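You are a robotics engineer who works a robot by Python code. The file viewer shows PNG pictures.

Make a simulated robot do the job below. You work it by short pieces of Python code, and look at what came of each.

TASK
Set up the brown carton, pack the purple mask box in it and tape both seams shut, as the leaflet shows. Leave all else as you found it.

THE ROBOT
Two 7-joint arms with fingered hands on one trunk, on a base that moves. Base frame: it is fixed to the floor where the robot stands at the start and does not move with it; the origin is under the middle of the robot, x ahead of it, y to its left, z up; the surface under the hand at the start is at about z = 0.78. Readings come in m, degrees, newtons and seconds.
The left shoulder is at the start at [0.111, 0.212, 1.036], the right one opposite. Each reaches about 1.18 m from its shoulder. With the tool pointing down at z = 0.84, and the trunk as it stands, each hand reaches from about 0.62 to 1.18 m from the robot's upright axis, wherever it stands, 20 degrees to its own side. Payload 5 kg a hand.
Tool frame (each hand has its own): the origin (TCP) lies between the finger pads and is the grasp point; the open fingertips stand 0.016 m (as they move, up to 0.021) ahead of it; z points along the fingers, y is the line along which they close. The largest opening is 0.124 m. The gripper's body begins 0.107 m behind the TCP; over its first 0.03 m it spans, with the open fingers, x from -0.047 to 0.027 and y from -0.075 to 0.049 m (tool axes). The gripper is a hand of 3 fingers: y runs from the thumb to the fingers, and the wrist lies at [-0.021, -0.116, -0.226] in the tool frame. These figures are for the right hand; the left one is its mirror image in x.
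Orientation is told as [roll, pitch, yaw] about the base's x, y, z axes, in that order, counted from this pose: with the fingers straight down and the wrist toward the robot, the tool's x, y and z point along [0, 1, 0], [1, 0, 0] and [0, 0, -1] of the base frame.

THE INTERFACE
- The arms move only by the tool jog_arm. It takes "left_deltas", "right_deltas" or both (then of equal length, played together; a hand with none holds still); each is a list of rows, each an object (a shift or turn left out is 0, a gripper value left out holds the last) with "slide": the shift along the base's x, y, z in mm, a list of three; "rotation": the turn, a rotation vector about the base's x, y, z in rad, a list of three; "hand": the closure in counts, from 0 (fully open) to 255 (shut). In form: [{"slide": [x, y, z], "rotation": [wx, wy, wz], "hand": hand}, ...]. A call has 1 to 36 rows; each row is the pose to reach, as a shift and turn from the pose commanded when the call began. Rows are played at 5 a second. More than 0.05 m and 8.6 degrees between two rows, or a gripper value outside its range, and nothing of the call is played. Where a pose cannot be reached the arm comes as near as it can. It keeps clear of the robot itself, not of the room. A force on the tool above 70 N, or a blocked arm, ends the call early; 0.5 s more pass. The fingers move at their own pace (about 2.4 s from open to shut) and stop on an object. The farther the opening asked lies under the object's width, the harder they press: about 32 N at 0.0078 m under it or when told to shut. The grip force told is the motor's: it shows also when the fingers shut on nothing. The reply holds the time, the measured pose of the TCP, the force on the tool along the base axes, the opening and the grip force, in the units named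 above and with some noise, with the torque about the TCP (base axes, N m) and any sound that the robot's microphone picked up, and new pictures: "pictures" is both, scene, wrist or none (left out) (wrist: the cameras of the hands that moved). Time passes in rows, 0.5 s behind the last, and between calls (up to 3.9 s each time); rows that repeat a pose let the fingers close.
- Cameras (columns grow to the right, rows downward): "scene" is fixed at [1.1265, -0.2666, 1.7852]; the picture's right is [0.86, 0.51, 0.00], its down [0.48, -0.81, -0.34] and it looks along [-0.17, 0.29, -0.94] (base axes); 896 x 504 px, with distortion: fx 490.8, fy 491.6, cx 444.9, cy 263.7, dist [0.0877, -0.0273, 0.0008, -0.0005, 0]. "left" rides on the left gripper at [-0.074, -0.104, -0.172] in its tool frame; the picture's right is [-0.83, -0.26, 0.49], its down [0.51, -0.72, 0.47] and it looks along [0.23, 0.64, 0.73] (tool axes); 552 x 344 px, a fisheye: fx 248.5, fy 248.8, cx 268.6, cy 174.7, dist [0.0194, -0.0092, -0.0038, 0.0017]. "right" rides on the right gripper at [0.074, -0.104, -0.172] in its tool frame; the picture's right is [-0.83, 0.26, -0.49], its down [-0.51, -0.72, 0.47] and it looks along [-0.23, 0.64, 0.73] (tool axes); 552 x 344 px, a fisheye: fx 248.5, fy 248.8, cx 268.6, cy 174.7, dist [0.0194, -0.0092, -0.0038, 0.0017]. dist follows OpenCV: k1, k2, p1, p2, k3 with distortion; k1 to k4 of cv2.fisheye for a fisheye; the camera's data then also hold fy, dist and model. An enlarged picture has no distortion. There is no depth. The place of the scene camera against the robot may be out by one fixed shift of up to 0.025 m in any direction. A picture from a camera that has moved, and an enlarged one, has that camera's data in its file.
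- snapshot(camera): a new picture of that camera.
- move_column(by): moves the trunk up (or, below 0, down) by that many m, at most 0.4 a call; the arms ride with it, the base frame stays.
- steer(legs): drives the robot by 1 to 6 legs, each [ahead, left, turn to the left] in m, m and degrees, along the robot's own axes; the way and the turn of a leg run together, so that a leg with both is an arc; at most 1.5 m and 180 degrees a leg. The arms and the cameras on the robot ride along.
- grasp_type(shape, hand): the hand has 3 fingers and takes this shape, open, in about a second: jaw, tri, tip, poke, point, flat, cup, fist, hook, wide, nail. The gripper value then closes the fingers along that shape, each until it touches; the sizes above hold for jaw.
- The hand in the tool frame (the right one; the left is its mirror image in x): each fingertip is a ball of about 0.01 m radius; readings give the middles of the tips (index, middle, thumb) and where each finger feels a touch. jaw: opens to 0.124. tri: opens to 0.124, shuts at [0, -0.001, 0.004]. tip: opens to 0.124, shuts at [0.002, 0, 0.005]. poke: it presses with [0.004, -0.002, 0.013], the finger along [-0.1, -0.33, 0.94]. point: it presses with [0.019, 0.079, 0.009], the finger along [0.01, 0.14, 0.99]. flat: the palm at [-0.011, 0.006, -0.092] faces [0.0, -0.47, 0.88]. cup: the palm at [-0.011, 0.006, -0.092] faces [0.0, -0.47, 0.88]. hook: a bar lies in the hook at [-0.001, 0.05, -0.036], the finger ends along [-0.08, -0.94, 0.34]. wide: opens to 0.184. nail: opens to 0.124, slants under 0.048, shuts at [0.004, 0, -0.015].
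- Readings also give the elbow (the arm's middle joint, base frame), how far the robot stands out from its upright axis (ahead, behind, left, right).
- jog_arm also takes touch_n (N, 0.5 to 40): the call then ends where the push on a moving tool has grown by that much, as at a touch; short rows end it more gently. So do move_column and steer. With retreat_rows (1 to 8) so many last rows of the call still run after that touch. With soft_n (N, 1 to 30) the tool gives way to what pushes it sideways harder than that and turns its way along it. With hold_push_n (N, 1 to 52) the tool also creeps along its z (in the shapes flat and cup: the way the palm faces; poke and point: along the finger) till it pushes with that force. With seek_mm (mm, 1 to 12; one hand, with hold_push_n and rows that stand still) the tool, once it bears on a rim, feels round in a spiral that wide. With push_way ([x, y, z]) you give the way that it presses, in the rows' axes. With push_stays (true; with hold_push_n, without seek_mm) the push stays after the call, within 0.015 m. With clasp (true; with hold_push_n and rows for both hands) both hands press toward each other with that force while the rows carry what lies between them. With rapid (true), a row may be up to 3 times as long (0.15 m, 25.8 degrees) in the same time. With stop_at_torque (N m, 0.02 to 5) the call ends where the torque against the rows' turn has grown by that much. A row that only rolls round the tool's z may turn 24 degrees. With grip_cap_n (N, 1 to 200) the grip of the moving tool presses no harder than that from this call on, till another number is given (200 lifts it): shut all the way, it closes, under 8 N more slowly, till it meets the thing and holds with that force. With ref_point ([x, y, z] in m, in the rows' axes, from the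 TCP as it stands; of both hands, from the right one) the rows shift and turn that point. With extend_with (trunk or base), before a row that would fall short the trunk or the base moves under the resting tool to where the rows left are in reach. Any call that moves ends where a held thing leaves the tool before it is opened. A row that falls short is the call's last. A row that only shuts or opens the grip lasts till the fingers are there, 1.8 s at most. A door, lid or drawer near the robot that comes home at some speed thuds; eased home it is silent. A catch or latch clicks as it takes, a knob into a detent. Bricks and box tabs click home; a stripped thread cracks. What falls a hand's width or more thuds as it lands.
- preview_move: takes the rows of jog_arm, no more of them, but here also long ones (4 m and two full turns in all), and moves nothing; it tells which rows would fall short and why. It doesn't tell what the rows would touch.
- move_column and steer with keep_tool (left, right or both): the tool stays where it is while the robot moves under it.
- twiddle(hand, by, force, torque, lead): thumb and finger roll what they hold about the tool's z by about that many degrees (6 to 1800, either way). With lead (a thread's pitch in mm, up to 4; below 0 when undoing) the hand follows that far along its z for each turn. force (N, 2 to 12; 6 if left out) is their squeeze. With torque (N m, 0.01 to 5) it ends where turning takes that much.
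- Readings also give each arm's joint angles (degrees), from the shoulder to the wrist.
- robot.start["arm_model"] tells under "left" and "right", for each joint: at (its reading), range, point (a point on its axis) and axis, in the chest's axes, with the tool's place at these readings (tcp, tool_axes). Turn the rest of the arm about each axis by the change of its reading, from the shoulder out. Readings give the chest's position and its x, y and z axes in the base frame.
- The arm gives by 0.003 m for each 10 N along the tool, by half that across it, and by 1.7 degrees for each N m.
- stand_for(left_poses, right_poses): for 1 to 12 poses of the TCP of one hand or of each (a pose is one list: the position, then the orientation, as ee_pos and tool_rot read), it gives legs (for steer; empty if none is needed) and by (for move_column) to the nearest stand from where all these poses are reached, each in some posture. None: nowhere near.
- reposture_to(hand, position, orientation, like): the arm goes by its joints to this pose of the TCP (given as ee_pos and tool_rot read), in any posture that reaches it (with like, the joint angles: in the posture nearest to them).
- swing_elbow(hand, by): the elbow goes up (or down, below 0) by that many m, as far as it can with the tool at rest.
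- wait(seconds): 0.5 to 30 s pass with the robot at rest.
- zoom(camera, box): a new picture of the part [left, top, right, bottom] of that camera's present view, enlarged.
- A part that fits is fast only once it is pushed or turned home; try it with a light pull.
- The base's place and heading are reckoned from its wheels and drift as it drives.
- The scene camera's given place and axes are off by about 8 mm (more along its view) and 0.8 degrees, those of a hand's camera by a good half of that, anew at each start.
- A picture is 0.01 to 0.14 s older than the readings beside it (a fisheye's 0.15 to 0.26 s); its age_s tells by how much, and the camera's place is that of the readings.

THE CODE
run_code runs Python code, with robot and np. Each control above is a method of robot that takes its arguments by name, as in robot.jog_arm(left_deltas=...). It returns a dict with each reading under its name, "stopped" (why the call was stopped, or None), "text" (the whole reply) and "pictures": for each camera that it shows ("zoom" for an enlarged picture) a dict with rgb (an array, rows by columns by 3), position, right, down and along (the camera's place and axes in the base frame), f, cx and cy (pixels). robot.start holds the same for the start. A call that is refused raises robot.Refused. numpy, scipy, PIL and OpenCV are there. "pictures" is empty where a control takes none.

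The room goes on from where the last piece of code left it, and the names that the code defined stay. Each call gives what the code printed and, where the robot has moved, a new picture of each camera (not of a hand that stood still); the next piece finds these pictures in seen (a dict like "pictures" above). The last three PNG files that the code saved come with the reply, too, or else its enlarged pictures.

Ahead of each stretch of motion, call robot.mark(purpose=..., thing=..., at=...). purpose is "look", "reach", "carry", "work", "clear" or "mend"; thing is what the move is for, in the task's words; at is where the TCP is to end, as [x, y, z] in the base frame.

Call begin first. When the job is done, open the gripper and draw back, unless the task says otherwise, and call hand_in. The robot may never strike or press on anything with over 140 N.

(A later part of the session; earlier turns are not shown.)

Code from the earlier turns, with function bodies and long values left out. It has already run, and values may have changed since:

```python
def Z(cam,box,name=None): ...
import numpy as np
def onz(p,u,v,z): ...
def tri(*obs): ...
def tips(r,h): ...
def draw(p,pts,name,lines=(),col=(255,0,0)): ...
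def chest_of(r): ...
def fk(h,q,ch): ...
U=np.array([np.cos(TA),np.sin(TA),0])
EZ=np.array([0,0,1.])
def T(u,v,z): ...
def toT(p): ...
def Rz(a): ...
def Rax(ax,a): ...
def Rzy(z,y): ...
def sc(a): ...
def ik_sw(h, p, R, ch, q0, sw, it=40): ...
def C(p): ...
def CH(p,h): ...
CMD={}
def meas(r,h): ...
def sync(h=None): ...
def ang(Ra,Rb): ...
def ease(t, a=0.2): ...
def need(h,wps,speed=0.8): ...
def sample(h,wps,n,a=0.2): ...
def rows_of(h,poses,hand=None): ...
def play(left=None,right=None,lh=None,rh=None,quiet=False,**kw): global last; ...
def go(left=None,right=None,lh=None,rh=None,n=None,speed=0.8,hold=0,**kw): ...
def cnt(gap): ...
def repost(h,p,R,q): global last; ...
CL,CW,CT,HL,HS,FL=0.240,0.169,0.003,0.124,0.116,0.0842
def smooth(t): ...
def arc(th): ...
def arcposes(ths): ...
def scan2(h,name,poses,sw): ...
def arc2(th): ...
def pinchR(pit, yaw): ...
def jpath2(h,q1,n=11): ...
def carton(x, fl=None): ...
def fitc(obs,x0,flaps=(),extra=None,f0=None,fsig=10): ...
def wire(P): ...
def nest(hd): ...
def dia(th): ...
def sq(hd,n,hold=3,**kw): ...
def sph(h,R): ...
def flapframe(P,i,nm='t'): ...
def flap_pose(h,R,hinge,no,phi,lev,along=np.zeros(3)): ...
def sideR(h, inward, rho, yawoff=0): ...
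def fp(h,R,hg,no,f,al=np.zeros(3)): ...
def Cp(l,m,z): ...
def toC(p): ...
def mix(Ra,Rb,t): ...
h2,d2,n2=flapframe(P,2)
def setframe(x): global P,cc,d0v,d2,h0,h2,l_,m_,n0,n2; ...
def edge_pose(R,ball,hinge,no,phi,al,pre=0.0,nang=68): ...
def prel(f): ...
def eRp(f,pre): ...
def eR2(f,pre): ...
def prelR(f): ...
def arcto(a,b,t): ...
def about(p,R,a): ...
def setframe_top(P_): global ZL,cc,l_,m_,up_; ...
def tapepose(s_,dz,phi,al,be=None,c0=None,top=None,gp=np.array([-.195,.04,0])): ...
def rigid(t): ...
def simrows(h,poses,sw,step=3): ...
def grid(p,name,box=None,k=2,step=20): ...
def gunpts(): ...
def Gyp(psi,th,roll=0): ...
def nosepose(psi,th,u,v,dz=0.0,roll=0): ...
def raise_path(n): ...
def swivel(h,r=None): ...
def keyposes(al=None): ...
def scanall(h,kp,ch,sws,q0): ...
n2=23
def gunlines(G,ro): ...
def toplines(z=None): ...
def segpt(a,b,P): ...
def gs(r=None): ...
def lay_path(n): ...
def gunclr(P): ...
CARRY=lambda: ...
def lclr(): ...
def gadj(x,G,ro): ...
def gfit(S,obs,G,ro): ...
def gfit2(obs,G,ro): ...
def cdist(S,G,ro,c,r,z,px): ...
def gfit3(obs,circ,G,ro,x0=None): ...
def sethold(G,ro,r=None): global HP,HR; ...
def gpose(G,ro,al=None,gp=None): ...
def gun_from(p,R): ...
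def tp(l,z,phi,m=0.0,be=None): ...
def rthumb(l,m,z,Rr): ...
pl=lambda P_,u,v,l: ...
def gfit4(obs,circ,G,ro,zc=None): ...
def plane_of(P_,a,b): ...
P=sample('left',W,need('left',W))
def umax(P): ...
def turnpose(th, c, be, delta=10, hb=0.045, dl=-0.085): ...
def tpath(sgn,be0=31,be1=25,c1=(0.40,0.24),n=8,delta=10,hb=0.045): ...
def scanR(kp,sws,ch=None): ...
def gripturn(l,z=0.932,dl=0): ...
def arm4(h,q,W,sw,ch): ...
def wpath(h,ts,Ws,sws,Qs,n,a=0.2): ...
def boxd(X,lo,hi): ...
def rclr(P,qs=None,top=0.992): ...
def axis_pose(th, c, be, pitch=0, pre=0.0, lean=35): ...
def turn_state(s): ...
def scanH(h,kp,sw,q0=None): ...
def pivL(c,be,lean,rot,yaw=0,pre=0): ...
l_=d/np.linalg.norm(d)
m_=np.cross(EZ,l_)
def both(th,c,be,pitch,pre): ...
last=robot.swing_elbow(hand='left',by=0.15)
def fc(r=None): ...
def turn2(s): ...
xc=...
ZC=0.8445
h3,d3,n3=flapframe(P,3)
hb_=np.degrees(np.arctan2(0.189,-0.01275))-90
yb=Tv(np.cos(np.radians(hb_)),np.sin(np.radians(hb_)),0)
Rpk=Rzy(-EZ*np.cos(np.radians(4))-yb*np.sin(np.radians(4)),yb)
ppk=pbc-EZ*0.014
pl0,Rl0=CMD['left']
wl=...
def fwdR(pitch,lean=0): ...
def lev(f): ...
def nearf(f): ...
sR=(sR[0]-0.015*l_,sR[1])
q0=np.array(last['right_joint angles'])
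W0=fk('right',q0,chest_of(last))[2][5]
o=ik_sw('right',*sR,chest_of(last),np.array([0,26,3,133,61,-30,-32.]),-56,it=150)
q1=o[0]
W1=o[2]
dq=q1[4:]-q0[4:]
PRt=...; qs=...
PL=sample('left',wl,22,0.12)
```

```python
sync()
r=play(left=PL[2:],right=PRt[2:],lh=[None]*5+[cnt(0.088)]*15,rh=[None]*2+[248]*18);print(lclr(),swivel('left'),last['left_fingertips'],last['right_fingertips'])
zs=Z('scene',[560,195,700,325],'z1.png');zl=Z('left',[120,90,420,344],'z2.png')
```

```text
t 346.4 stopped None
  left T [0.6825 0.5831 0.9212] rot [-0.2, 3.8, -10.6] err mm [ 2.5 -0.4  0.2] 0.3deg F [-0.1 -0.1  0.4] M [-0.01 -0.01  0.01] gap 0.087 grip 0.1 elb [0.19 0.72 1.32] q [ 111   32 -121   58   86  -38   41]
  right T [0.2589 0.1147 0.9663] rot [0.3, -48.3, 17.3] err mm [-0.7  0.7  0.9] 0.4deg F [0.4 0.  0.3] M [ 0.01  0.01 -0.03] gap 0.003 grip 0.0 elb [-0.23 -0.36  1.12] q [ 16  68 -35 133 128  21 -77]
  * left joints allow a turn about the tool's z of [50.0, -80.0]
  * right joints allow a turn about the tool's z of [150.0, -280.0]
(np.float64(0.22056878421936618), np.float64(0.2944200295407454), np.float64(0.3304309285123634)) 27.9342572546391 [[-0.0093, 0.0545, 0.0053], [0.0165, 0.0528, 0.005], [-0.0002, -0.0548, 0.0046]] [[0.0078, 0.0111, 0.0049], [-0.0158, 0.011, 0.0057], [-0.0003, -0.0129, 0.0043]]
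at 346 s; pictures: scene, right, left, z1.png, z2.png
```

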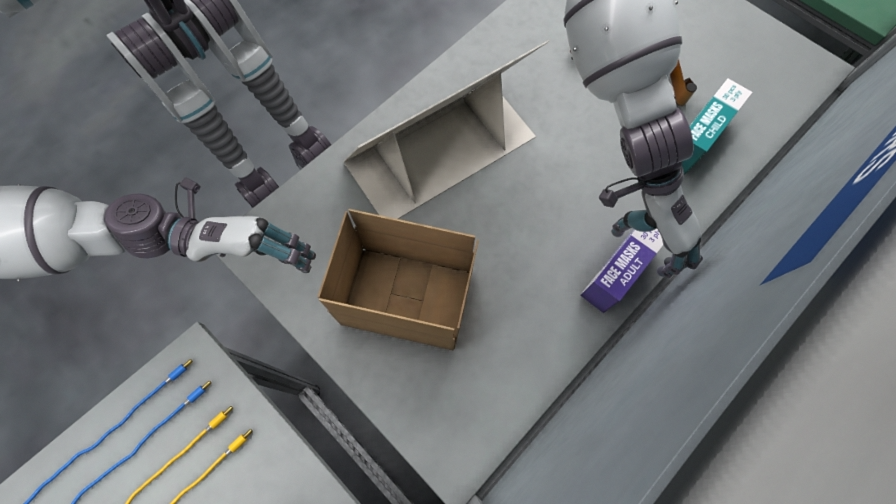

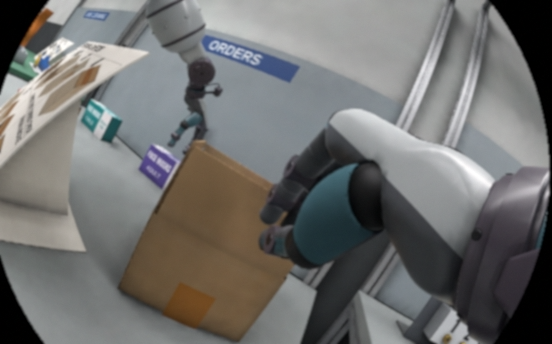

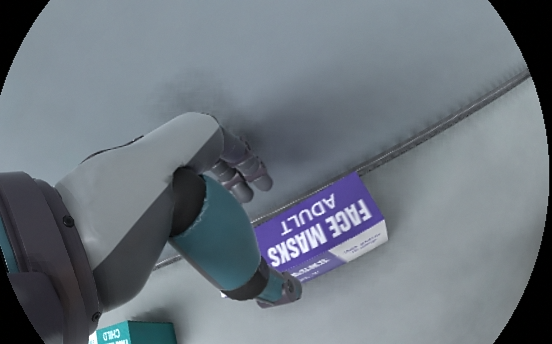

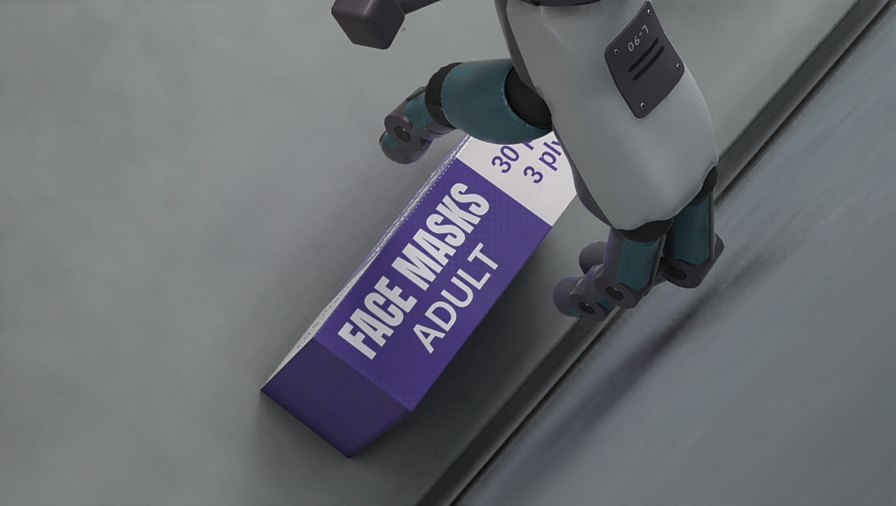

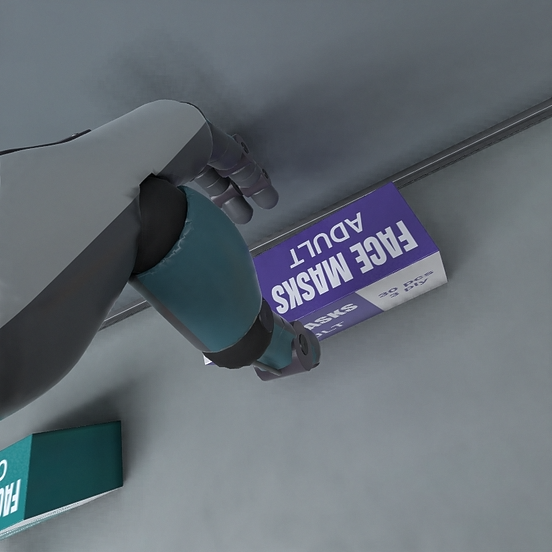

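```python
S1=C(zs);H1=CH(zl,'left')
a,e1=tri((S1,412,411),(H1,393,182));b,e2=tri((S1,314,338),(H1,440,250));print(toT(a),e1,toT(b),e2)
print([toT(onz(S1,*px,0.877)) for px in[(412,411),(314,338),(518,76),(614,144)]],[toT(t) for t in tips(last,'left')])
q0=np.array(last['right_joint angles'])
for sw in(-20,-30,-40):
    q1=ik_sw('right',*CMD['right'],chest_of(last),np.array([0,43,-7,133,39,-15,-1.]),sw,it=150)[0];print(sw,np.round(q1))
    print([np.round(toC(fk('right',q0+(q1-q0)*t,chest_of(last))[0]),3) for t in(.2,.4,.5,.6,.8)])
```

```text
[0.7161 0.4913 0.8785] [0.0004 0.0004] [0.6579 0.4871 0.8781] [0.0008 0.0008]
[array([0.7159, 0.4917, 0.877 ]), array([0.6573, 0.4872, 0.877 ]), array([0.6432, 0.6761, 0.877 ]), array([0.7025, 0.68  , 0.877 ])] [array([0.737 , 0.5773, 0.9123]), array([0.7337, 0.603 , 0.9127]), array([0.6277, 0.5794, 0.9202])]
-20 [  4.  56. -17. 133. -16. -12.  61.]
[array([-0.172,  0.019,  0.998]), array([-0.178,  0.046,  0.999]), array([-0.181,  0.052,  0.991]), array([-0.183,  0.05 ,  0.981]), array([-0.18 ,  0.025,  0.964])]
-30 [  1.  48. -10. 133.  24. -13.  16.]
[array([-0.167,  0.013,  0.998]), array([-0.166,  0.035,  1.008]), array([-0.167,  0.039,  1.006]), array([-0.168,  0.039,  1.001]), array([-0.17 ,  0.02 ,  0.984])]
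-40 [ -1.  39.  -4. 133.  48. -19. -11.]
[array([-0.162,  0.015,  0.999]), array([-0.158,  0.035,  1.014]), array([-0.158,  0.038,  1.014]), array([-0.158,  0.037,  1.011]), array([-0.163,  0.018,  0.993])]
at 346 s; pictures: none, as the robot has not moved
```

```python
pg=ppk-0.002*U
r=go(left=[(pg,Rpk)],n=5,lh=cnt(0.08))
r=play(left=[(pg,Rpk)]*4,lh=255,grip_cap_n=16);print(last['left_fingertips'])
robot.mark(purpose='reach',thing='near short flap',at=[float(x) for x in CMD['right'][0]])
q1=ik_sw('right',*CMD['right'],chest_of(last),np.array([0,43,-7,133,39,-15,-1.]),-31,it=150)[0]
r=repost('right',CMD['right'][0],CMD['right'][1],q1)
zs=Z('scene',[300,180,500,370],'z1.png')
```

```text
t 347.9 stopped None
  left T [0.68   0.5841 0.8621] rot [-0.1, 3.8, -10.7] err mm [ 2.   0.6 -0.9] 0.3deg F [-0.8 -0.2 -1.5] M [0.01 0.01 0.01] gap 0.0803 grip 0.1 elb [0.2  0.71 1.28] q [ 106   30 -122   54   85  -34   41]
  * left joints allow a turn about the tool's z of [50.0, -70.0]
t 349.7 stopped None
  left T [0.6801 0.5841 0.8621] rot [-0.1, 3.8, -10.6] err mm [ 2.1  0.6 -0.9] 0.3deg F [ 0.3 -0.1  0.3] M [ 0.06 -0.02  0.01] gap 0.0527 grip 16.0 elb [0.2  0.71 1.28] q [ 106   30 -122   55   85  -34   41]
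  * left_mean force [0.04, 0.05, 0.09]
  * left_touch [[-0.009, 0.0294, 0.0049], [0.0153, 0.0278, 0.0054], [-0.0001, -0.0307, 0.0033]]
  * right_mean force [-0.04, 0.16, -0.12]
  * left joints allow a turn about the tool's z of [50.0, -70.0]
[[-0.0089, 0.0355, 0.0051], [0.0153, 0.0362, 0.0053], [-0.0002, -0.0389, 0.0029]]
t 353.1 stopped None
  right T [0.2603 0.1137 0.9648] rot [0.2, -48.0, 17.3] err mm [ 0.7 -0.3 -0.6] 0.1deg F [-0.9 -0.   0.4] M [-0.04 -0.    0.  ] gap 0.003 grip 0.1 elb [-0.31 -0.27  1.  ] q [  0  47  -9 133  28 -13  13]
  * left_touch [[-0.0081, 0.0272, 0.0046], [0.0151, 0.0272, 0.0046], [0.0005, -0.031, 0.0034]]
at 353 s; pictures: scene, left, z1.png
```

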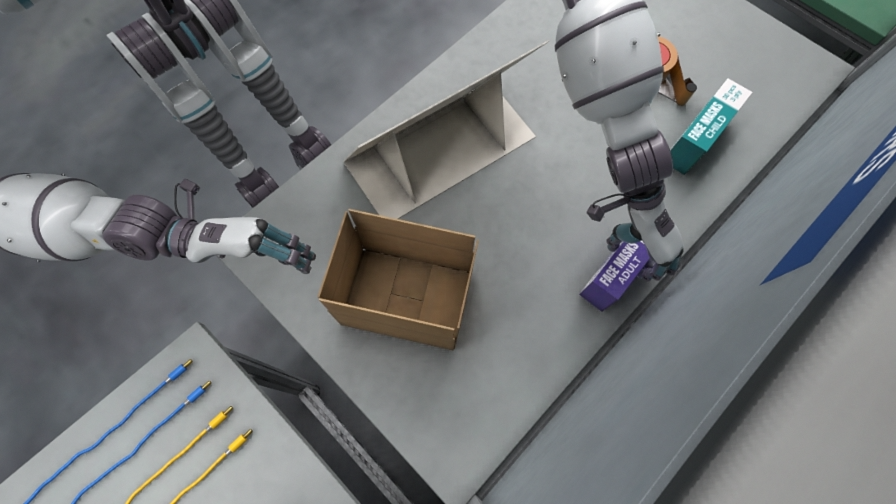

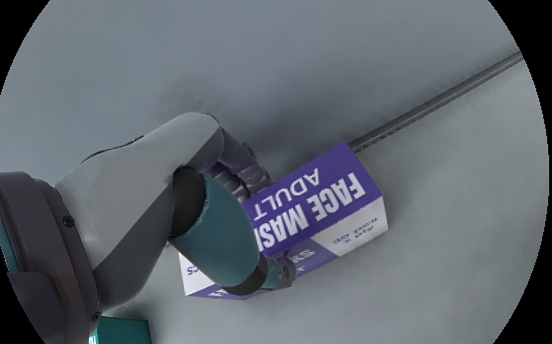

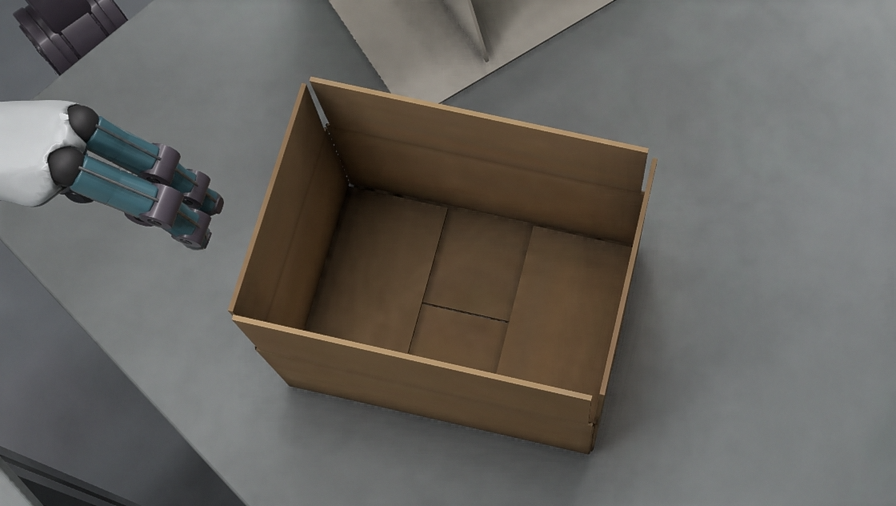

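```python
S1=C(zs)
obs=[(S1,'f0ta',233,317),(S1,'f0tb',591,398),(S1,'f2tb',311,80),(S1,'f2ta',647,151),(S1,'f3ta',305,86),(S1,'f3tb',232,313),(S1,'f1ta',602,394),(S1,'f1tb',655,160),(S1,'w0ba',290,385),(S1,'w0bb',591,452)]
xc,P_=fitc(obs,xc,flaps=('0t','1t','2t','3t'),fsig=4,extra=lambda x,P:[(x[2]-.8445)/.001,x[4]/.5,x[5]/.5])
setframe([xc[0],xc[1],ZC,xc[3]]);h3,d3,n3=flapframe(P,3);h1,d1_,n1=flapframe(P,1)
dy=xc[3]-90-hb_;Rin=Rz(dy)@Rpk;pin=Cp(0,0,0.863+0.006)
p0,R0=CMD['left']
wl=[(p0+EZ*0.06-0.012*U,R0),(T(0.60,0.46,1.06),mix(Rpk,Rin,.4)),(Cp(0.03,0.03,1.112),mix(Rpk,Rin,.93)),(Cp(0,0,1.098),Rin)]
n=need('left',wl);PL=sample('left',wl,n);print(n)
BX=np.array([[a,b,c] for a in(-.0295,.0295) for b in np.linspace(-.095,.095,7) for c in(-.084,.015)])@np.array([yb,np.cross(EZ,yb),EZ])@Rpk
print([round(boxd(np.array([toC(x) for x in p+BX@R.T]),[-.125,-.088,.78],[.125,.088,.992]),3) for p,R in PL],max(toT(x)[0] for p,R in PL for x in p+BX@R.T))
simrows('left',PL+[(pin,Rin)],20,step=5)
print(robot.preview_move(left_deltas=rows_of('left',PL+[(pin,Rin)]))['text'])
```

```text
fit [ 0.3972  0.2222  0.8441 31.7402  0.4874 -0.1092 89.5707] {'0t': np.float64(0.4), '1t': np.float64(-0.8), '2t': np.float64(0.9), '3t': np.float64(1.2)} rms 0.56
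22
[np.float64(0.233), np.float64(0.232), np.float64(0.229), np.float64(0.224), np.float64(0.208), np.float64(0.187), np.float64(0.161), np.float64(0.134), np.float64(0.106), np.float64(0.078), np.float64(0.05), np.float64(0.017), np.float64(0.012), np.float64(0.019), np.float64(0.026), np.float64(0.031), np.float64(0.034), np.float64(0.036), np.float64(0.035), np.float64(0.028), np.float64(0.023), np.float64(0.022)] 0.7132447816330154
0 [ 103   33 -111   56   77  -39   41] tcp [0.68 0.58 0.87] wrist [0.58 0.6  1.1 ] elb [0.19 0.73 1.27] clr 0.17 0.31
5 [ 113   38 -114   69   82  -43   36] tcp [0.65 0.56 0.98] wrist [0.55 0.59 1.21] elb [0.17 0.77 1.34] clr 0.25 0.33
10 [ 123   37 -116   84   90  -44   24] tcp [0.58 0.44 1.07] wrist [0.5 0.5 1.3] elb [0.16 0.76 1.41] clr 0.32 0.33
15 [ 128   37 -115  102   92  -44   22] tcp [0.45 0.32 1.11] wrist [0.4  0.41 1.34] elb [0.15 0.76 1.45] clr 0.33 0.25
20 [ 127   30 -112  104   93  -42   17] tcp [0.4  0.23 1.1 ] wrist [0.36 0.32 1.33] elb [0.18 0.71 1.44] clr 0.33 0.22
22 [ 109   26 -118   97   72  -31   25] tcp [0.4  0.22 0.87] wrist [0.36 0.32 1.1 ] elb [0.21 0.68 1.31] clr 0.15 0.17
every row is in reach
left fingertips at the last pose, as now bent (base frame): [[0.931, -0.11, 0.861], [0.954, -0.103, 0.861], [0.916, -0.038, 0.868]]
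at 353 s; pictures: scene
```

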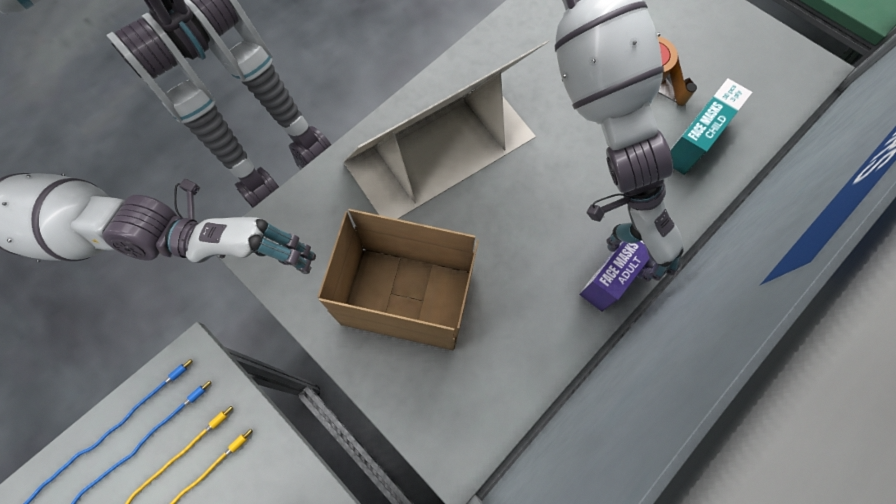

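```python
wl[1]=(T(0.61,0.47,1.08),mix(Rpk,Rin,.38));wl[2]=(Cp(0.03,0.03,1.118),wl[2][1]);PL=sample('left',wl,22)
print(min(boxd(np.array([toC(x) for x in p+BX@R.T]),[-.125,-.088,.78],[.125,.088,.992]) for p,R in PL))
robot.mark(purpose='carry',thing='purple mask box',at=[float(x) for x in pin])
r=play(left=PL);print(swivel('left'),lclr())
zs=Z('scene',[300,150,520,370],'z1.png');S1=C(zs);p,R=meas(last,'left')
draw(S1,[p+x@R.T for x in BX[[0,1,12,13,14,15,26,27]]],'z1.png')
```

```text
0.02200000000000002
t 357.9 stopped None
  left T [0.3977 0.2215 1.0974] rot [-0.1, 4.0, -72.3] err mm [ 0.5 -0.7 -0.6] 0.3deg F [ 0.3 -0.  -1.8] M [ 0.01  0.01 -0.01] gap 0.0523 grip 15.6 elb [0.18 0.71 1.44] q [ 125   30 -111  103   93  -43   17]
  * left_touch [[-0.0097, 0.0281, 0.0039], [0.0163, 0.0274, 0.0058], [-0.0005, -0.0312, 0.0031]]
  * left joints allow a turn about the tool's z of [170.0, -180.0]
19.0986705970845 (np.float64(0.32528366700319417), np.float64(0.4065641804487524), np.float64(0.22424752147141278))
at 358 s; pictures: scene, left, z1.png
```

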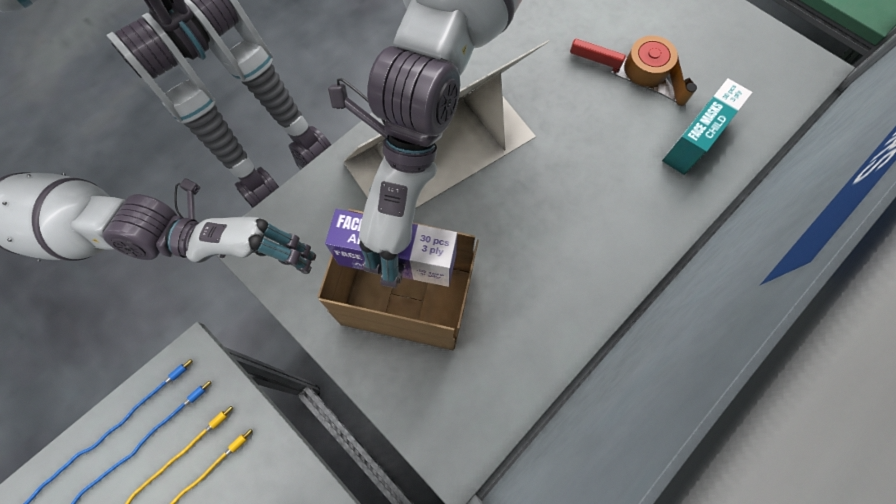

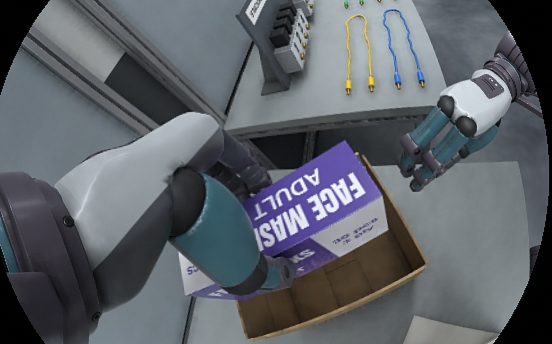

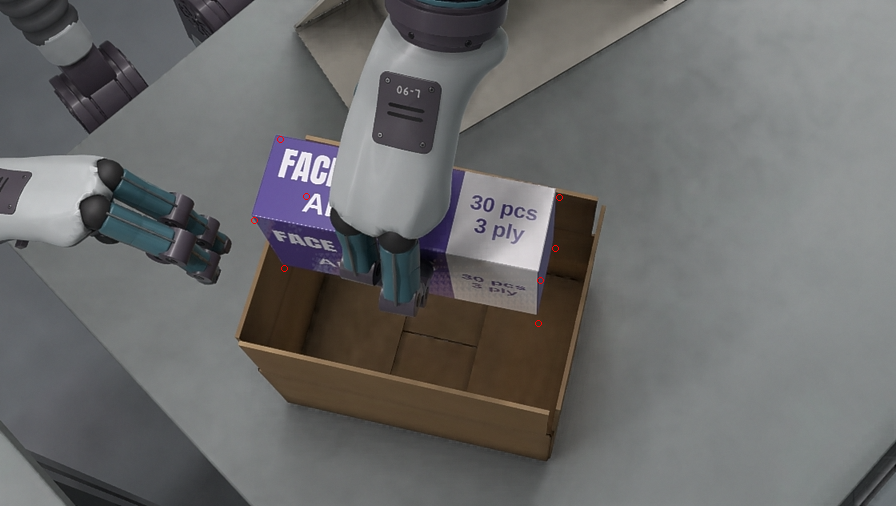

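```python
r=go(left=[(Cp(0,-0.002,0.93),Rin)],n=8);print(swivel('left'),lclr())
if lclr()[0]<0.18:
    last=robot.swing_elbow(hand='left',by=0.07);print(swivel('left'),lclr())
r=go(left=[(Cp(0,-0.002,0.876),Rin)],n=5);print(swivel('left'),lclr())
if abs(r['left_ft_force'][2]+1.5)<2.5:
    r=play(left=[(Cp(0,-0.002,z),Rin) for z in np.arange(0.874,0.860,-0.002)],touch_n=3);sync('right')
```

```text
t 360.0 stopped None
  left T [0.3994 0.2222 0.9298] rot [-0.1, 4.0, -72.3] err mm [ 1.1  1.7 -0.2] 0.3deg F [-0.4  0.2 -1.5] M [-0.    0.01  0.03] gap 0.0523 grip 16.1 elb [0.21 0.68 1.36] q [ 114   27 -118  100   78  -33   23]
  * left_touch [[-0.0088, 0.0283, 0.0051], [0.0166, 0.0279, 0.0051], [-0.0004, -0.0309, 0.003]]
  * left joints allow a turn about the tool's z of [180.0, -160.0]
21.512550362440223 (np.float64(0.1921858976474497), np.float64(0.3165640697968317), np.float64(0.18234105915637114))
t 361.3 stopped None
  left T [0.3987 0.2199 0.8738] rot [-0.1, 4.0, -72.3] err mm [ 0.5 -0.6 -2.2] 0.3deg F [ 0.3 -0.3 -1.5] M [-0.02  0.01  0.04] gap 0.0523 grip 16.6 elb [0.21 0.68 1.31] q [ 109   26 -119   97   73  -30   25]
  * left_touch [[-0.0078, 0.0277, 0.0046], [0.0151, 0.0288, 0.0042], [-0.0007, -0.0312, 0.0028]]
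  * left joints allow a turn about the tool's z of [0.0, -160.0]
21.263151703281608 (np.float64(0.15413751480105028), np.float64(0.28090953990992806), np.float64(0.16898026820512677))
t 362.7 stopped stopped in row 4 (left hand): the force on the tool changed by as much as was asked; the commanded pose now lies on the row's line, as far along as the tool got
  left T [0.4001 0.2221 0.87  ] rot [-0.2, 3.9, -72.3] err mm [0. 0. 0.] 0.4deg F [-0.1 -1.2 -0.3] M [-0.08  0.01  0.07] gap 0.0523 grip 16.5 elb [0.21 0.68 1.31] q [ 109   26 -119   96   72  -30   25]
  * left_touch [[-0.0084, 0.0279, 0.0051], [0.0143, 0.0284, 0.0051], [-0.0002, -0.0304, 0.0029]]
  * left joints allow a turn about the tool's z of [0.0, -160.0]
  * stopped in row 4 (left hand) the force on the tool changed by as much as was asked; the commanded pose now lies on the row's line, as far along as the tool got
at 363 s; pictures: scene, left
```

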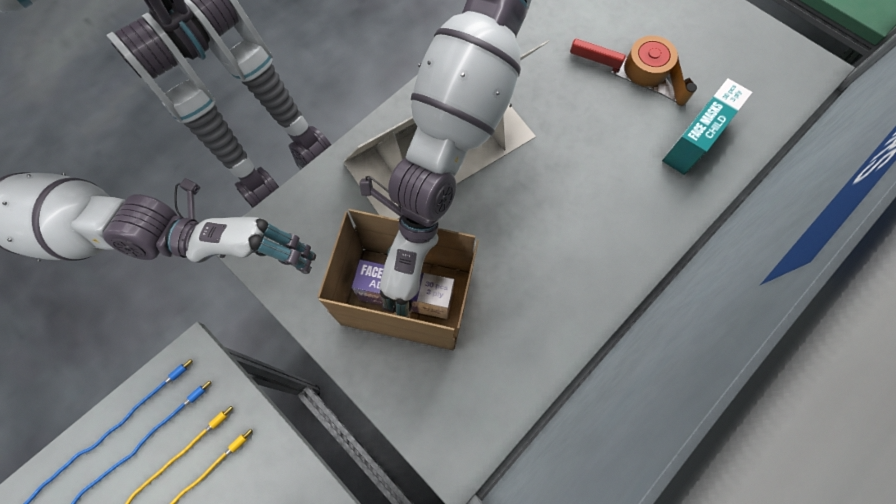

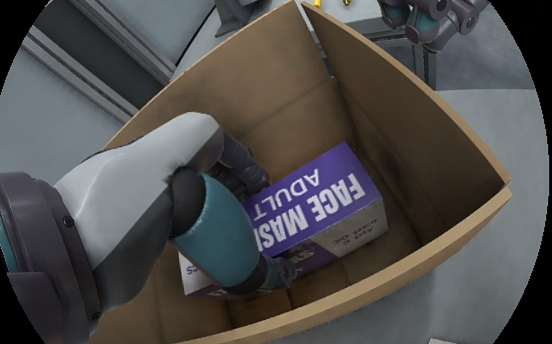

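```python
robot.mark(purpose='clear',thing='purple mask box',at=[float(x) for x in Cp(0,0,1.02)])
p0,R0=CMD['left']
r=play(left=[(p0,R0)],lh=cnt(0.068),grip_cap_n=200)
RsL=sideR('left',-n1,18,20)
def farf(f): return flap_pose('left',RsL,h1,n1,f,.073-.0001*max(f,0),0.005*m_)[0],RsL
sL=farf(-8)
wl=[(p0+EZ*0.06,R0),(Cp(0.03,0.0,1.015),mix(R0,RsL,.15)),(Cp(0.13,0.003,1.03),mix(R0,RsL,.85)),(sL[0]+0.012*l_+EZ*0.02,RsL),sL]
n=17;PL=sample('left',wl,n);print(need('left',wl))
robot.mark(purpose='reach',thing='far short flap',at=[float(x) for x in sL[0]])
PRr=[CMD['right']]*(n-4)+sample('right',[nearf(-8)],4)
r=play(left=PL,right=PRr,lh=[None]*4+[248]*(n-4));print(swivel('left'),lclr(),last['left_fingertips'])
zs=Z('scene',[300,180,520,370],'z1.png')
```

```text
t 363.8 stopped None
  left T [0.4001 0.2222 0.8698] rot [-0.1, 3.9, -72.3] err mm [-0.   0.1 -0.2] 0.3deg F [-0.3  1.1  1.3] M [-0.   -0.02  0.01] gap 0.0676 grip 0.1 elb [0.21 0.68 1.31] q [ 109   26 -119   96   72  -30   25]
  * left_mean force [-0.15, 0.42, 0.18]
  * left_touch [None, [0.0144, 0.0813, -0.0451], None]
  * right_mean force [0.09, 0.09, 0.06]
  * left joints allow a turn about the tool's z of [0.0, -160.0]
13
t 367.6 stopped None
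  left T [0.5155 0.3143 0.9751] rot [-17.9, 0.1, -52.4] err mm [ 0.7 -2.6  0.2] 0.2deg F [-0.  -0.3 -0.4] M [-0.01 -0.   -0.01] gap 0.0021 grip 0.0 elb [0.17 0.75 1.31] q [ 108   36 -107   84  105  -34    8]
  right T [0.2702 0.1224 0.9655] rot [0.2, -48.1, 17.2] err mm [-1.7  1.8  0.2] 0.2deg F [-0.3  0.7 -0.8] M [-0.01 -0.04  0.  ] gap 0.003 grip 0.0 elb [-0.3  -0.26  0.99] q [  3  46 -11 132  27 -14  12]
  * left joints allow a turn about the tool's z of [110.0, -190.0]
  * right joints allow a turn about the tool's z of [50.0, -40.0]
13.016728364188815 (np.float64(0.21177469267138896), np.float64(0.29323428284974534), np.float64(0.27070326659196875)) [[-0.0087, 0.0112, 0.0054], [0.0152, 0.0107, 0.0044], [-0.0001, -0.012, 0.004]]
at 368 s; pictures: scene, right, left, z1.png
```

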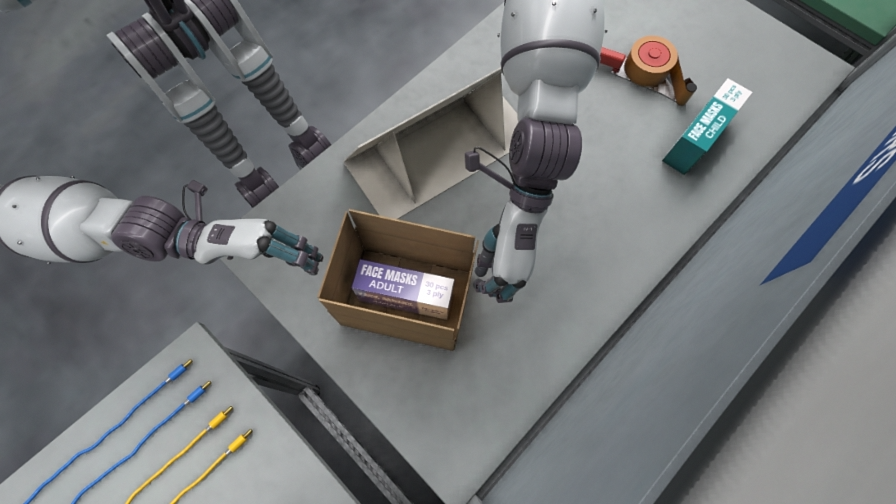

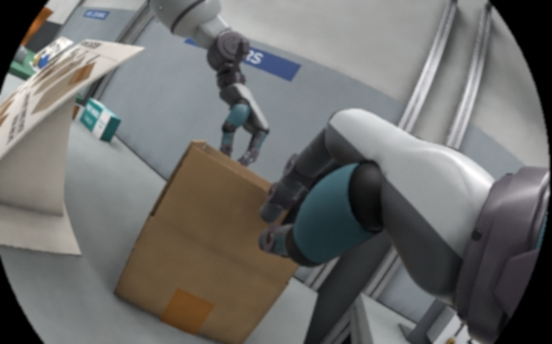

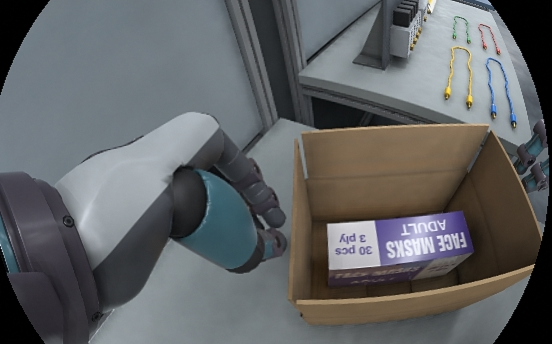

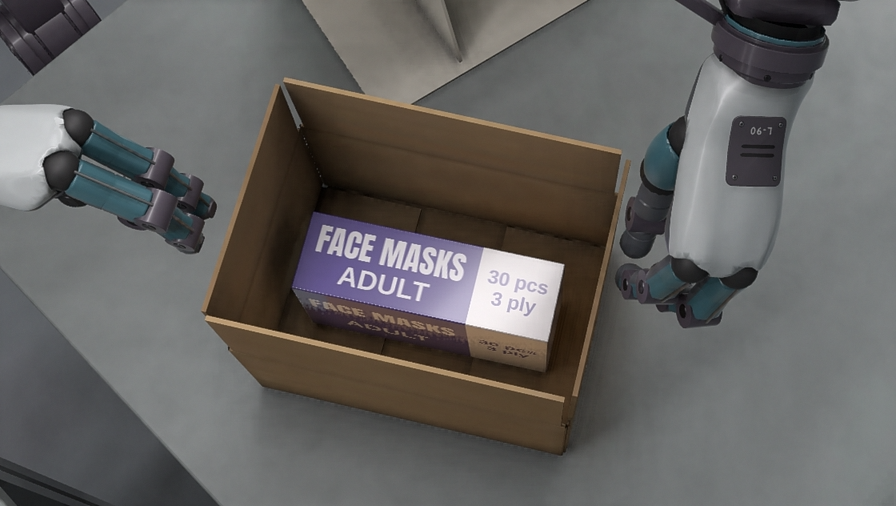

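```python
HS_=np.array([[.0085,.011,.005,.010],[.009,.029,-.005,.0105],[.012,.043,-.03,.013],[-.016,.011,.005,.010],[-.018,.043,-.033,.013],[0,-.012,.003,.011],[0,-.03,-.018,.013],[0,-.046,-.055,.02],[.01,.03,-.08,.018],[-.018,.03,-.08,.018],[-.008,0,-.11,.035],[-.01,-.04,-.14,.036],[-.015,-.075,-.175,.038],[-.021,-.116,-.226,.06],[.074,-.104,-.172,.022]])
def hsph(h,p,R): return p+(HS_[:,:3]*([1,1,1] if h=='right' else[-1,1,1]))@R.T
def hdist(a,b):
    A,B=hsph('left',*a),hsph('right',*b);return (np.linalg.norm(A[:,None]-B[None],axis=2)-HS_[:,3][:,None]-HS_[:,3][None]).min()
n=17;fs=list(-8+107*ease(np.arange(1,n+1)/n,.12))+[99]*2
FL_,FR_=[farf(f) for f in fs],[nearf(f) for f in fs]
print(min(hdist(a,b) for a,b in zip(FL_,FR_)),[flap_pose('right',nearf(f)[1],h3,n3,f,.07)[1] for f in(0,20,45,70,99)],[flap_pose('left',RsL,h1,n1,f,.07)[1] for f in(0,20,45,70,99)])
pv=robot.preview_move(left_deltas=rows_of('left',FL_),right_deltas=rows_of('right',FR_))['text'];print(pv)
if 'every row' in pv and min(hdist(a,b) for a,b in zip(FL_,FR_))>0.012:
    robot.mark(purpose='work',thing='short flaps of the brown carton',at=[float(x) for x in FR_[-1][0]])
    r=play(FL_,FR_,touch_n=18);fc();print(lclr(),[np.round(toC(t),3) for h in('left','right') for t in tips(last,h)])
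    zs=Z('scene',[300,180,520,370],'z1.png')
```

```text
0.0632695992175302 [np.int64(4), np.int64(0), np.int64(0), np.int64(0), np.int64(6)] [np.int64(6), np.int64(6), np.int64(6), np.int64(6), np.int64(3)]
every row is in reach
left fingertips at the last pose, as now bent (base frame): [[0.977, -0.054, 0.917], [0.994, -0.041, 0.909], [0.969, -0.031, 0.915]]
right fingertips at the last pose, as now bent (base frame): [[0.883, -0.1, 0.911], [0.89, -0.124, 0.911], [0.863, -0.116, 0.909]]
t 373.8 stopped None
  left T [0.4359 0.2694 0.9221] rot [-17.9, 0.0, -52.5] err mm [-1.9  0.2  3.7] 0.1deg F [ 0.7 -0.7  4.1] M [ 0.05 -0.1  -0.01] gap 0.0032 grip 0.2 elb [0.18 0.74 1.32] q [ 110   35 -116   95   87  -24   30]
  right T [0.353  0.1715 0.9169] rot [0.3, -8.5, 17.4] err mm [-1.9 -0.5  2.8] 0.3deg F [-0.6  0.7  4.6] M [-0.    0.05  0.02] gap 0.0034 grip 0.0 elb [-0.07 -0.21  0.98] q [ 41  39 -32 120  38 -68  14]
  * left_mean force [1.68, -0.14, 4.86]
  * left_touch [None, [0.0213, 0.0066, 0.0145], None]
  * right_mean force [-1.17, -0.11, 4.07]
  * right_touch [None, None, [0.0047, -0.0162, 0.0161]]
  * left joints allow a turn about the tool's z of [0.0, 0.0]
  * right joints allow a turn about the tool's z of [120.0, -210.0]
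FL [ 1.6 -0.6  4.9] FR [-1.1  0.2  4.1]
(np.float64(0.1674190379543762), np.float64(0.29697598072367704), np.float64(0.19273314518196724)) [array([0.052, 0.006, 0.92 ]), array([0.074, 0.014, 0.912]), array([0.052, 0.032, 0.918]), array([-0.052, -0.012,  0.913]), array([-0.051, -0.036,  0.913]), array([-0.076, -0.02 ,  0.911])]
at 374 s; pictures: scene, right, left, z1.png
```

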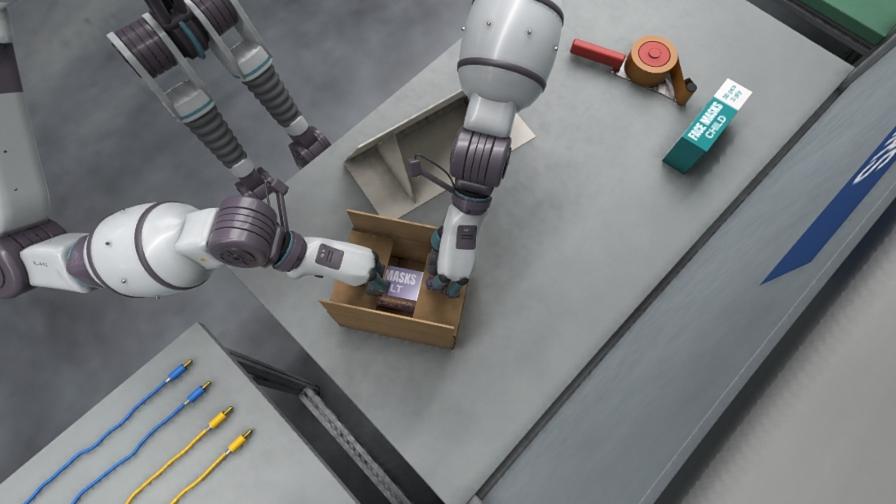

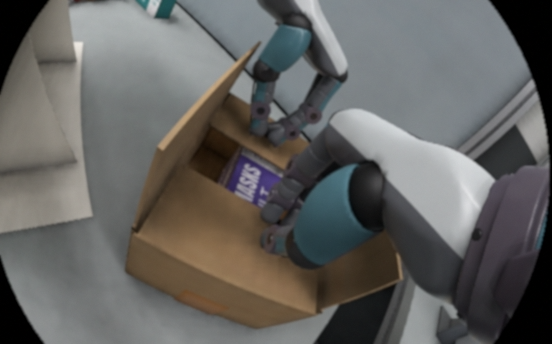

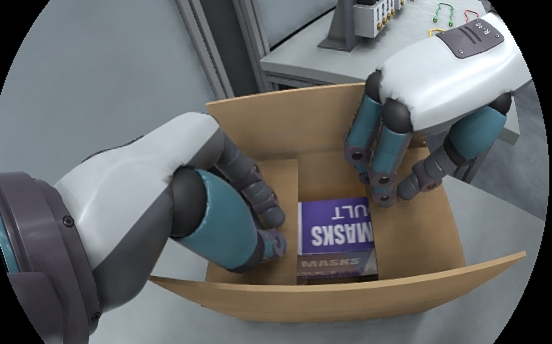

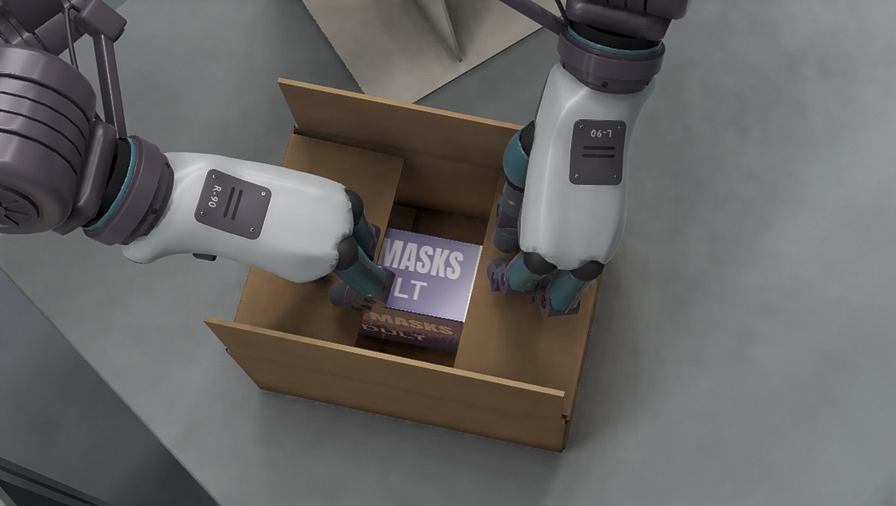

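```python
ZS=ZC+HS/2+CT;ZL=ZC+HL/2+CT;print(ZS,ZL)
S1=C(zs)
obs=[(S1,'f0ta',205,321),(S1,'f0tb',563,395),(S1,'f2tb',279,81),(S1,'w0ba',261,388),(S1,'w0bb',564,450),(S1,'f3ta',403,158),(S1,'f1ta',455,367)]
xc,P_=fitc(obs,xc,flaps=('0t','1t','2t','3t'),f0={'1t':96,'3t':96},fsig=4,extra=lambda x,P:[(x[2]-.8445)/.001,x[4]/.5,x[5]/.5,(x[6]-89.6)/.5])
setframe([xc[0],xc[1],ZC,xc[3]]);h3,d3,n3=flapframe(P,3);h1,d1_,n1=flapframe(P,1)
def longL(lean=38,yaw=0):
    s,c=sc(lean);return Rz(yaw)@Rzy(-s*m_-c*EZ,-l_)
def leftf(f,R=None,al=-0.015):
    R=longL() if R is None else R
    return flap_pose('left',R,h2,n2,f,.064+.00008*max(f,0),al*l_)[0],R
RL2=sideR('left',-n1,42,15);pL2=Cp(0.085,0.012,ZS+0.0105)-RL2@np.array([-.0085,.011,.005])
print([flap_pose('left',longL(),h2,n2,f,.064+.00008*f)[1] for f in(0,15,30,45,60,75,90)])
for sw in(10,25):
    print(sw);scanH('left',[('lean',(pL2,RL2))]+[('%d'%f,leftf(f)) for f in(-8,30,60,90)],sw)
print(swivel('left'))
```

```text
0.9055000000000001 0.9095000000000001
fit [ 0.3933  0.2236  0.8442 33.1807 -1.7683  0.0035 89.2742] {'0t': np.float64(-6.5), '1t': np.float64(73.9), '2t': np.float64(4.9), '3t': np.float64(97.9)} rms 1.95
[np.int64(3), np.int64(3), np.int64(3), np.int64(6), np.int64(0), np.int64(0), np.int64(0)]
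10
   lean  [  96   37 -102   77  142  -38  -21] elb [0.16 0.75 1.23] wr [0.48 0.5  1.07] cam [0.42 0.41 1.09] clr 0.12 0.24
   -8    [ 105   49 -105  106  135  -48 -128] elb [0.11 0.83 1.29] wr [0.35 0.49 1.17] cam [0.32 0.52 1.06] clr 0.15 0.11
   30    [ 106   42 -105  101  136  -47 -127] elb [0.14 0.79 1.3 ] wr [0.38 0.44 1.17] cam [0.35 0.47 1.07] clr 0.18 0.16
   60    [ 104   37 -105   96  137  -46 -128] elb [0.17 0.76 1.28] wr [0.4  0.41 1.15] cam [0.37 0.44 1.05] clr 0.17 0.18
   90    [ 101   35 -105   92  137  -46 -130] elb [0.18 0.74 1.26] wr [0.41 0.39 1.12] cam [0.38 0.42 1.02] clr 0.15 0.19
25
   lean  [ 106   33 -120   78  165  -33  -36] elb [0.18 0.73 1.29] wr [0.48 0.5  1.07] cam [0.42 0.41 1.09] clr 0.15 0.24
   -8    [ 120   44 -126  106  154  -40 -143] elb [0.13 0.81 1.38] wr [0.35 0.49 1.17] cam [0.32 0.52 1.06] clr 0.16 0.11
   30    [ 119   38 -124  101  156  -40 -141] elb [0.16 0.76 1.38] wr [0.38 0.44 1.17] cam [0.35 0.47 1.07] clr 0.19 0.16
   60    [ 116   33 -122   96  156  -40 -142] elb [0.18 0.73 1.36] wr [0.4  0.41 1.15] cam [0.37 0.44 1.05] clr 0.19 0.18
   90    [ 112   30 -122   92  157  -40 -144] elb [0.19 0.71 1.34] wr [0.41 0.39 1.12] cam [0.38 0.42 1.02] clr 0.18 0.19
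19.19285732026185
at 374 s; pictures: none, as the robot has not moved
```

```python
xc,P_=fitc(obs[:-1],[.397,.222,.8445,31.7,0,0,89.6],flaps=('0t','2t','3t'),f0={'3t':96},fsig=3,extra=lambda x,P:[(x[2]-.8445)/.001,x[4]/.2,x[5]/.2,(x[6]-89.6)/.5])
setframe([xc[0],xc[1],ZC,xc[3]]);h3,d3,n3=flapframe(P,3);h1,d1_,n1=flapframe(P,1)
RL2=sideR('left',-n1,42,15);ixL=np.array([-.0085,.011,.005]);pL2=Cp(0.085,0.012,ZS+0.009)-RL2@ixL
RhR=sideR('right',m_,3);Rup=Rax(m_,-8)@RhR
def thR(g): return np.array([0,-(g/2+.011),.0035])
pr0,Rr0=CMD['right'];pl0,Rl0=CMD['left'];th0=pr0+Rr0@thR(0.003);ix0=pl0+Rl0@ixL;th1=Cp(-0.064,-0.038,ZS+0.006)
L=[];Rr=[];gs_=[]
for i in range(1,20):
    a=smooth(i/6);RL=mix(Rl0,RL2,a);L.append((ix0+(pL2+RL2@ixL-ix0)*a+EZ*0.004*np.sin(np.pi*a)-RL@ixL,RL))
    g=0.003+0.093*np.clip((i-3)/12,0,1);b=smooth((i-15)/4);R_=mix(mix(Rr0,Rup,a),RhR,b)
    Rr.append((th0+(th1-th0)*a-EZ*0.008*b-R_@thR(g),R_));gs_.append(cnt(g) if i>3 else 248)
print(gs_,np.round(toC(Rr[-1][0]),3))
HSo=HS_.copy();HSo[[0,3],1]=.059;HSo[1,1:3]=(.067,-.018);HSo[[2,4],1:3]=(.072,-.05);HSo[5,1]=-.059;HSo[6,1:3]=(-.058,-.025)
A=hsph('left',*L[-1]);B=Rr[15][0]+HSo[:,:3]@Rr[15][1].T;print((np.linalg.norm(A[:,None]-B[None],axis=2)-HS_[:,3][:,None]-HS_[:,3][None]).min())
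print(robot.preview_move(left_deltas=rows_of('left',L),right_deltas=rows_of('right',Rr,gs_))['text'])
robot.mark(purpose='work',thing='short flaps of the brown carton (hold both)',at=[float(x) for x in Rr[-1][0]])
r=play(L+[L[-1]]*2,Rr+[Rr[-1]]*2,None,gs_+[None]*2);fc();print(lclr(),[np.round(toC(t),3) for h in('left','right') for t in tips(last,h)])
zs=Z('scene',[300,180,520,370],'z1.png')
```

```text
fit [ 0.3951  0.221   0.8442 32.7766  0.0161 -0.0066 89.6058] {'0t': np.float64(-1.0), '2t': np.float64(1.0), '3t': np.float64(93.5)} rms 0.78
[248, 248, 248, 233, 217, 201, 185, 169, 153, 137, 121, 105, 89, 74, 58, 58, 58, 58, 58] [-0.005 -0.038  0.907]
0.029127066142513362
every row is in reach
left fingertips at the last pose, as now bent (base frame): [[1.001, -0.038, 0.915], [1.016, -0.028, 0.899], [0.994, -0.014, 0.91]]
right fingertips at the last pose, as now bent (base frame): [[0.941, -0.101, 0.903], [0.949, -0.123, 0.902], [0.921, -0.116, 0.904]]
t 378.5 stopped None
  left T [0.455  0.2878 0.9208] rot [-42.5, -0.6, -56.8] err mm [-3.4 -3.9  8.3] 0.8deg F [-6.8 -2.1 18.7] M [-0.02 -0.   -0.05] gap 0.0022 grip 0.1 elb [0.15 0.75 1.19] q [ 89  37 -91  77 131 -42 -15]
  right T [0.4092 0.1856 0.9107] rot [3.0, 0.3, 18.6] err mm [-2.4 -0.6  3.7] 0.3deg F [-1.3 -0.2  3.9] M [-0.21  0.28 -0.02] gap 0.0992 grip 0.0 elb [ 0.   -0.17  0.99] q [ 51  33 -36 107  45 -75  10]
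  * left_mean force [-7.11, -0.51, 19.15]
  * left_touch [None, [0.0205, 0.0074, 0.014], [-0.0032, -0.0507, -0.076]]
  * right_mean force [-0.38, 0.2, 4.23]
  * right_touch [None, None, [-0.004, -0.0711, 0.0136]]
  * left joints allow a turn about the tool's z of [80.0, -170.0]
  * right joints allow a turn about the tool's z of [80.0, -190.0]
FL [-6.9  1.8 19.2] FR [-0.3  0.3  4.2]
(np.float64(0.10075470878450397), np.float64(0.20969714229374464), np.float64(0.24017963240127352)) [array([0.08 , 0.01 , 0.923]), array([0.097, 0.015, 0.906]), array([0.082, 0.035, 0.918]), array([ 0.049, -0.028,  0.906]), array([ 0.05 , -0.053,  0.904]), array([-0.07 , -0.037,  0.908])]
at 378 s; pictures: scene, right, left, z1.png
```

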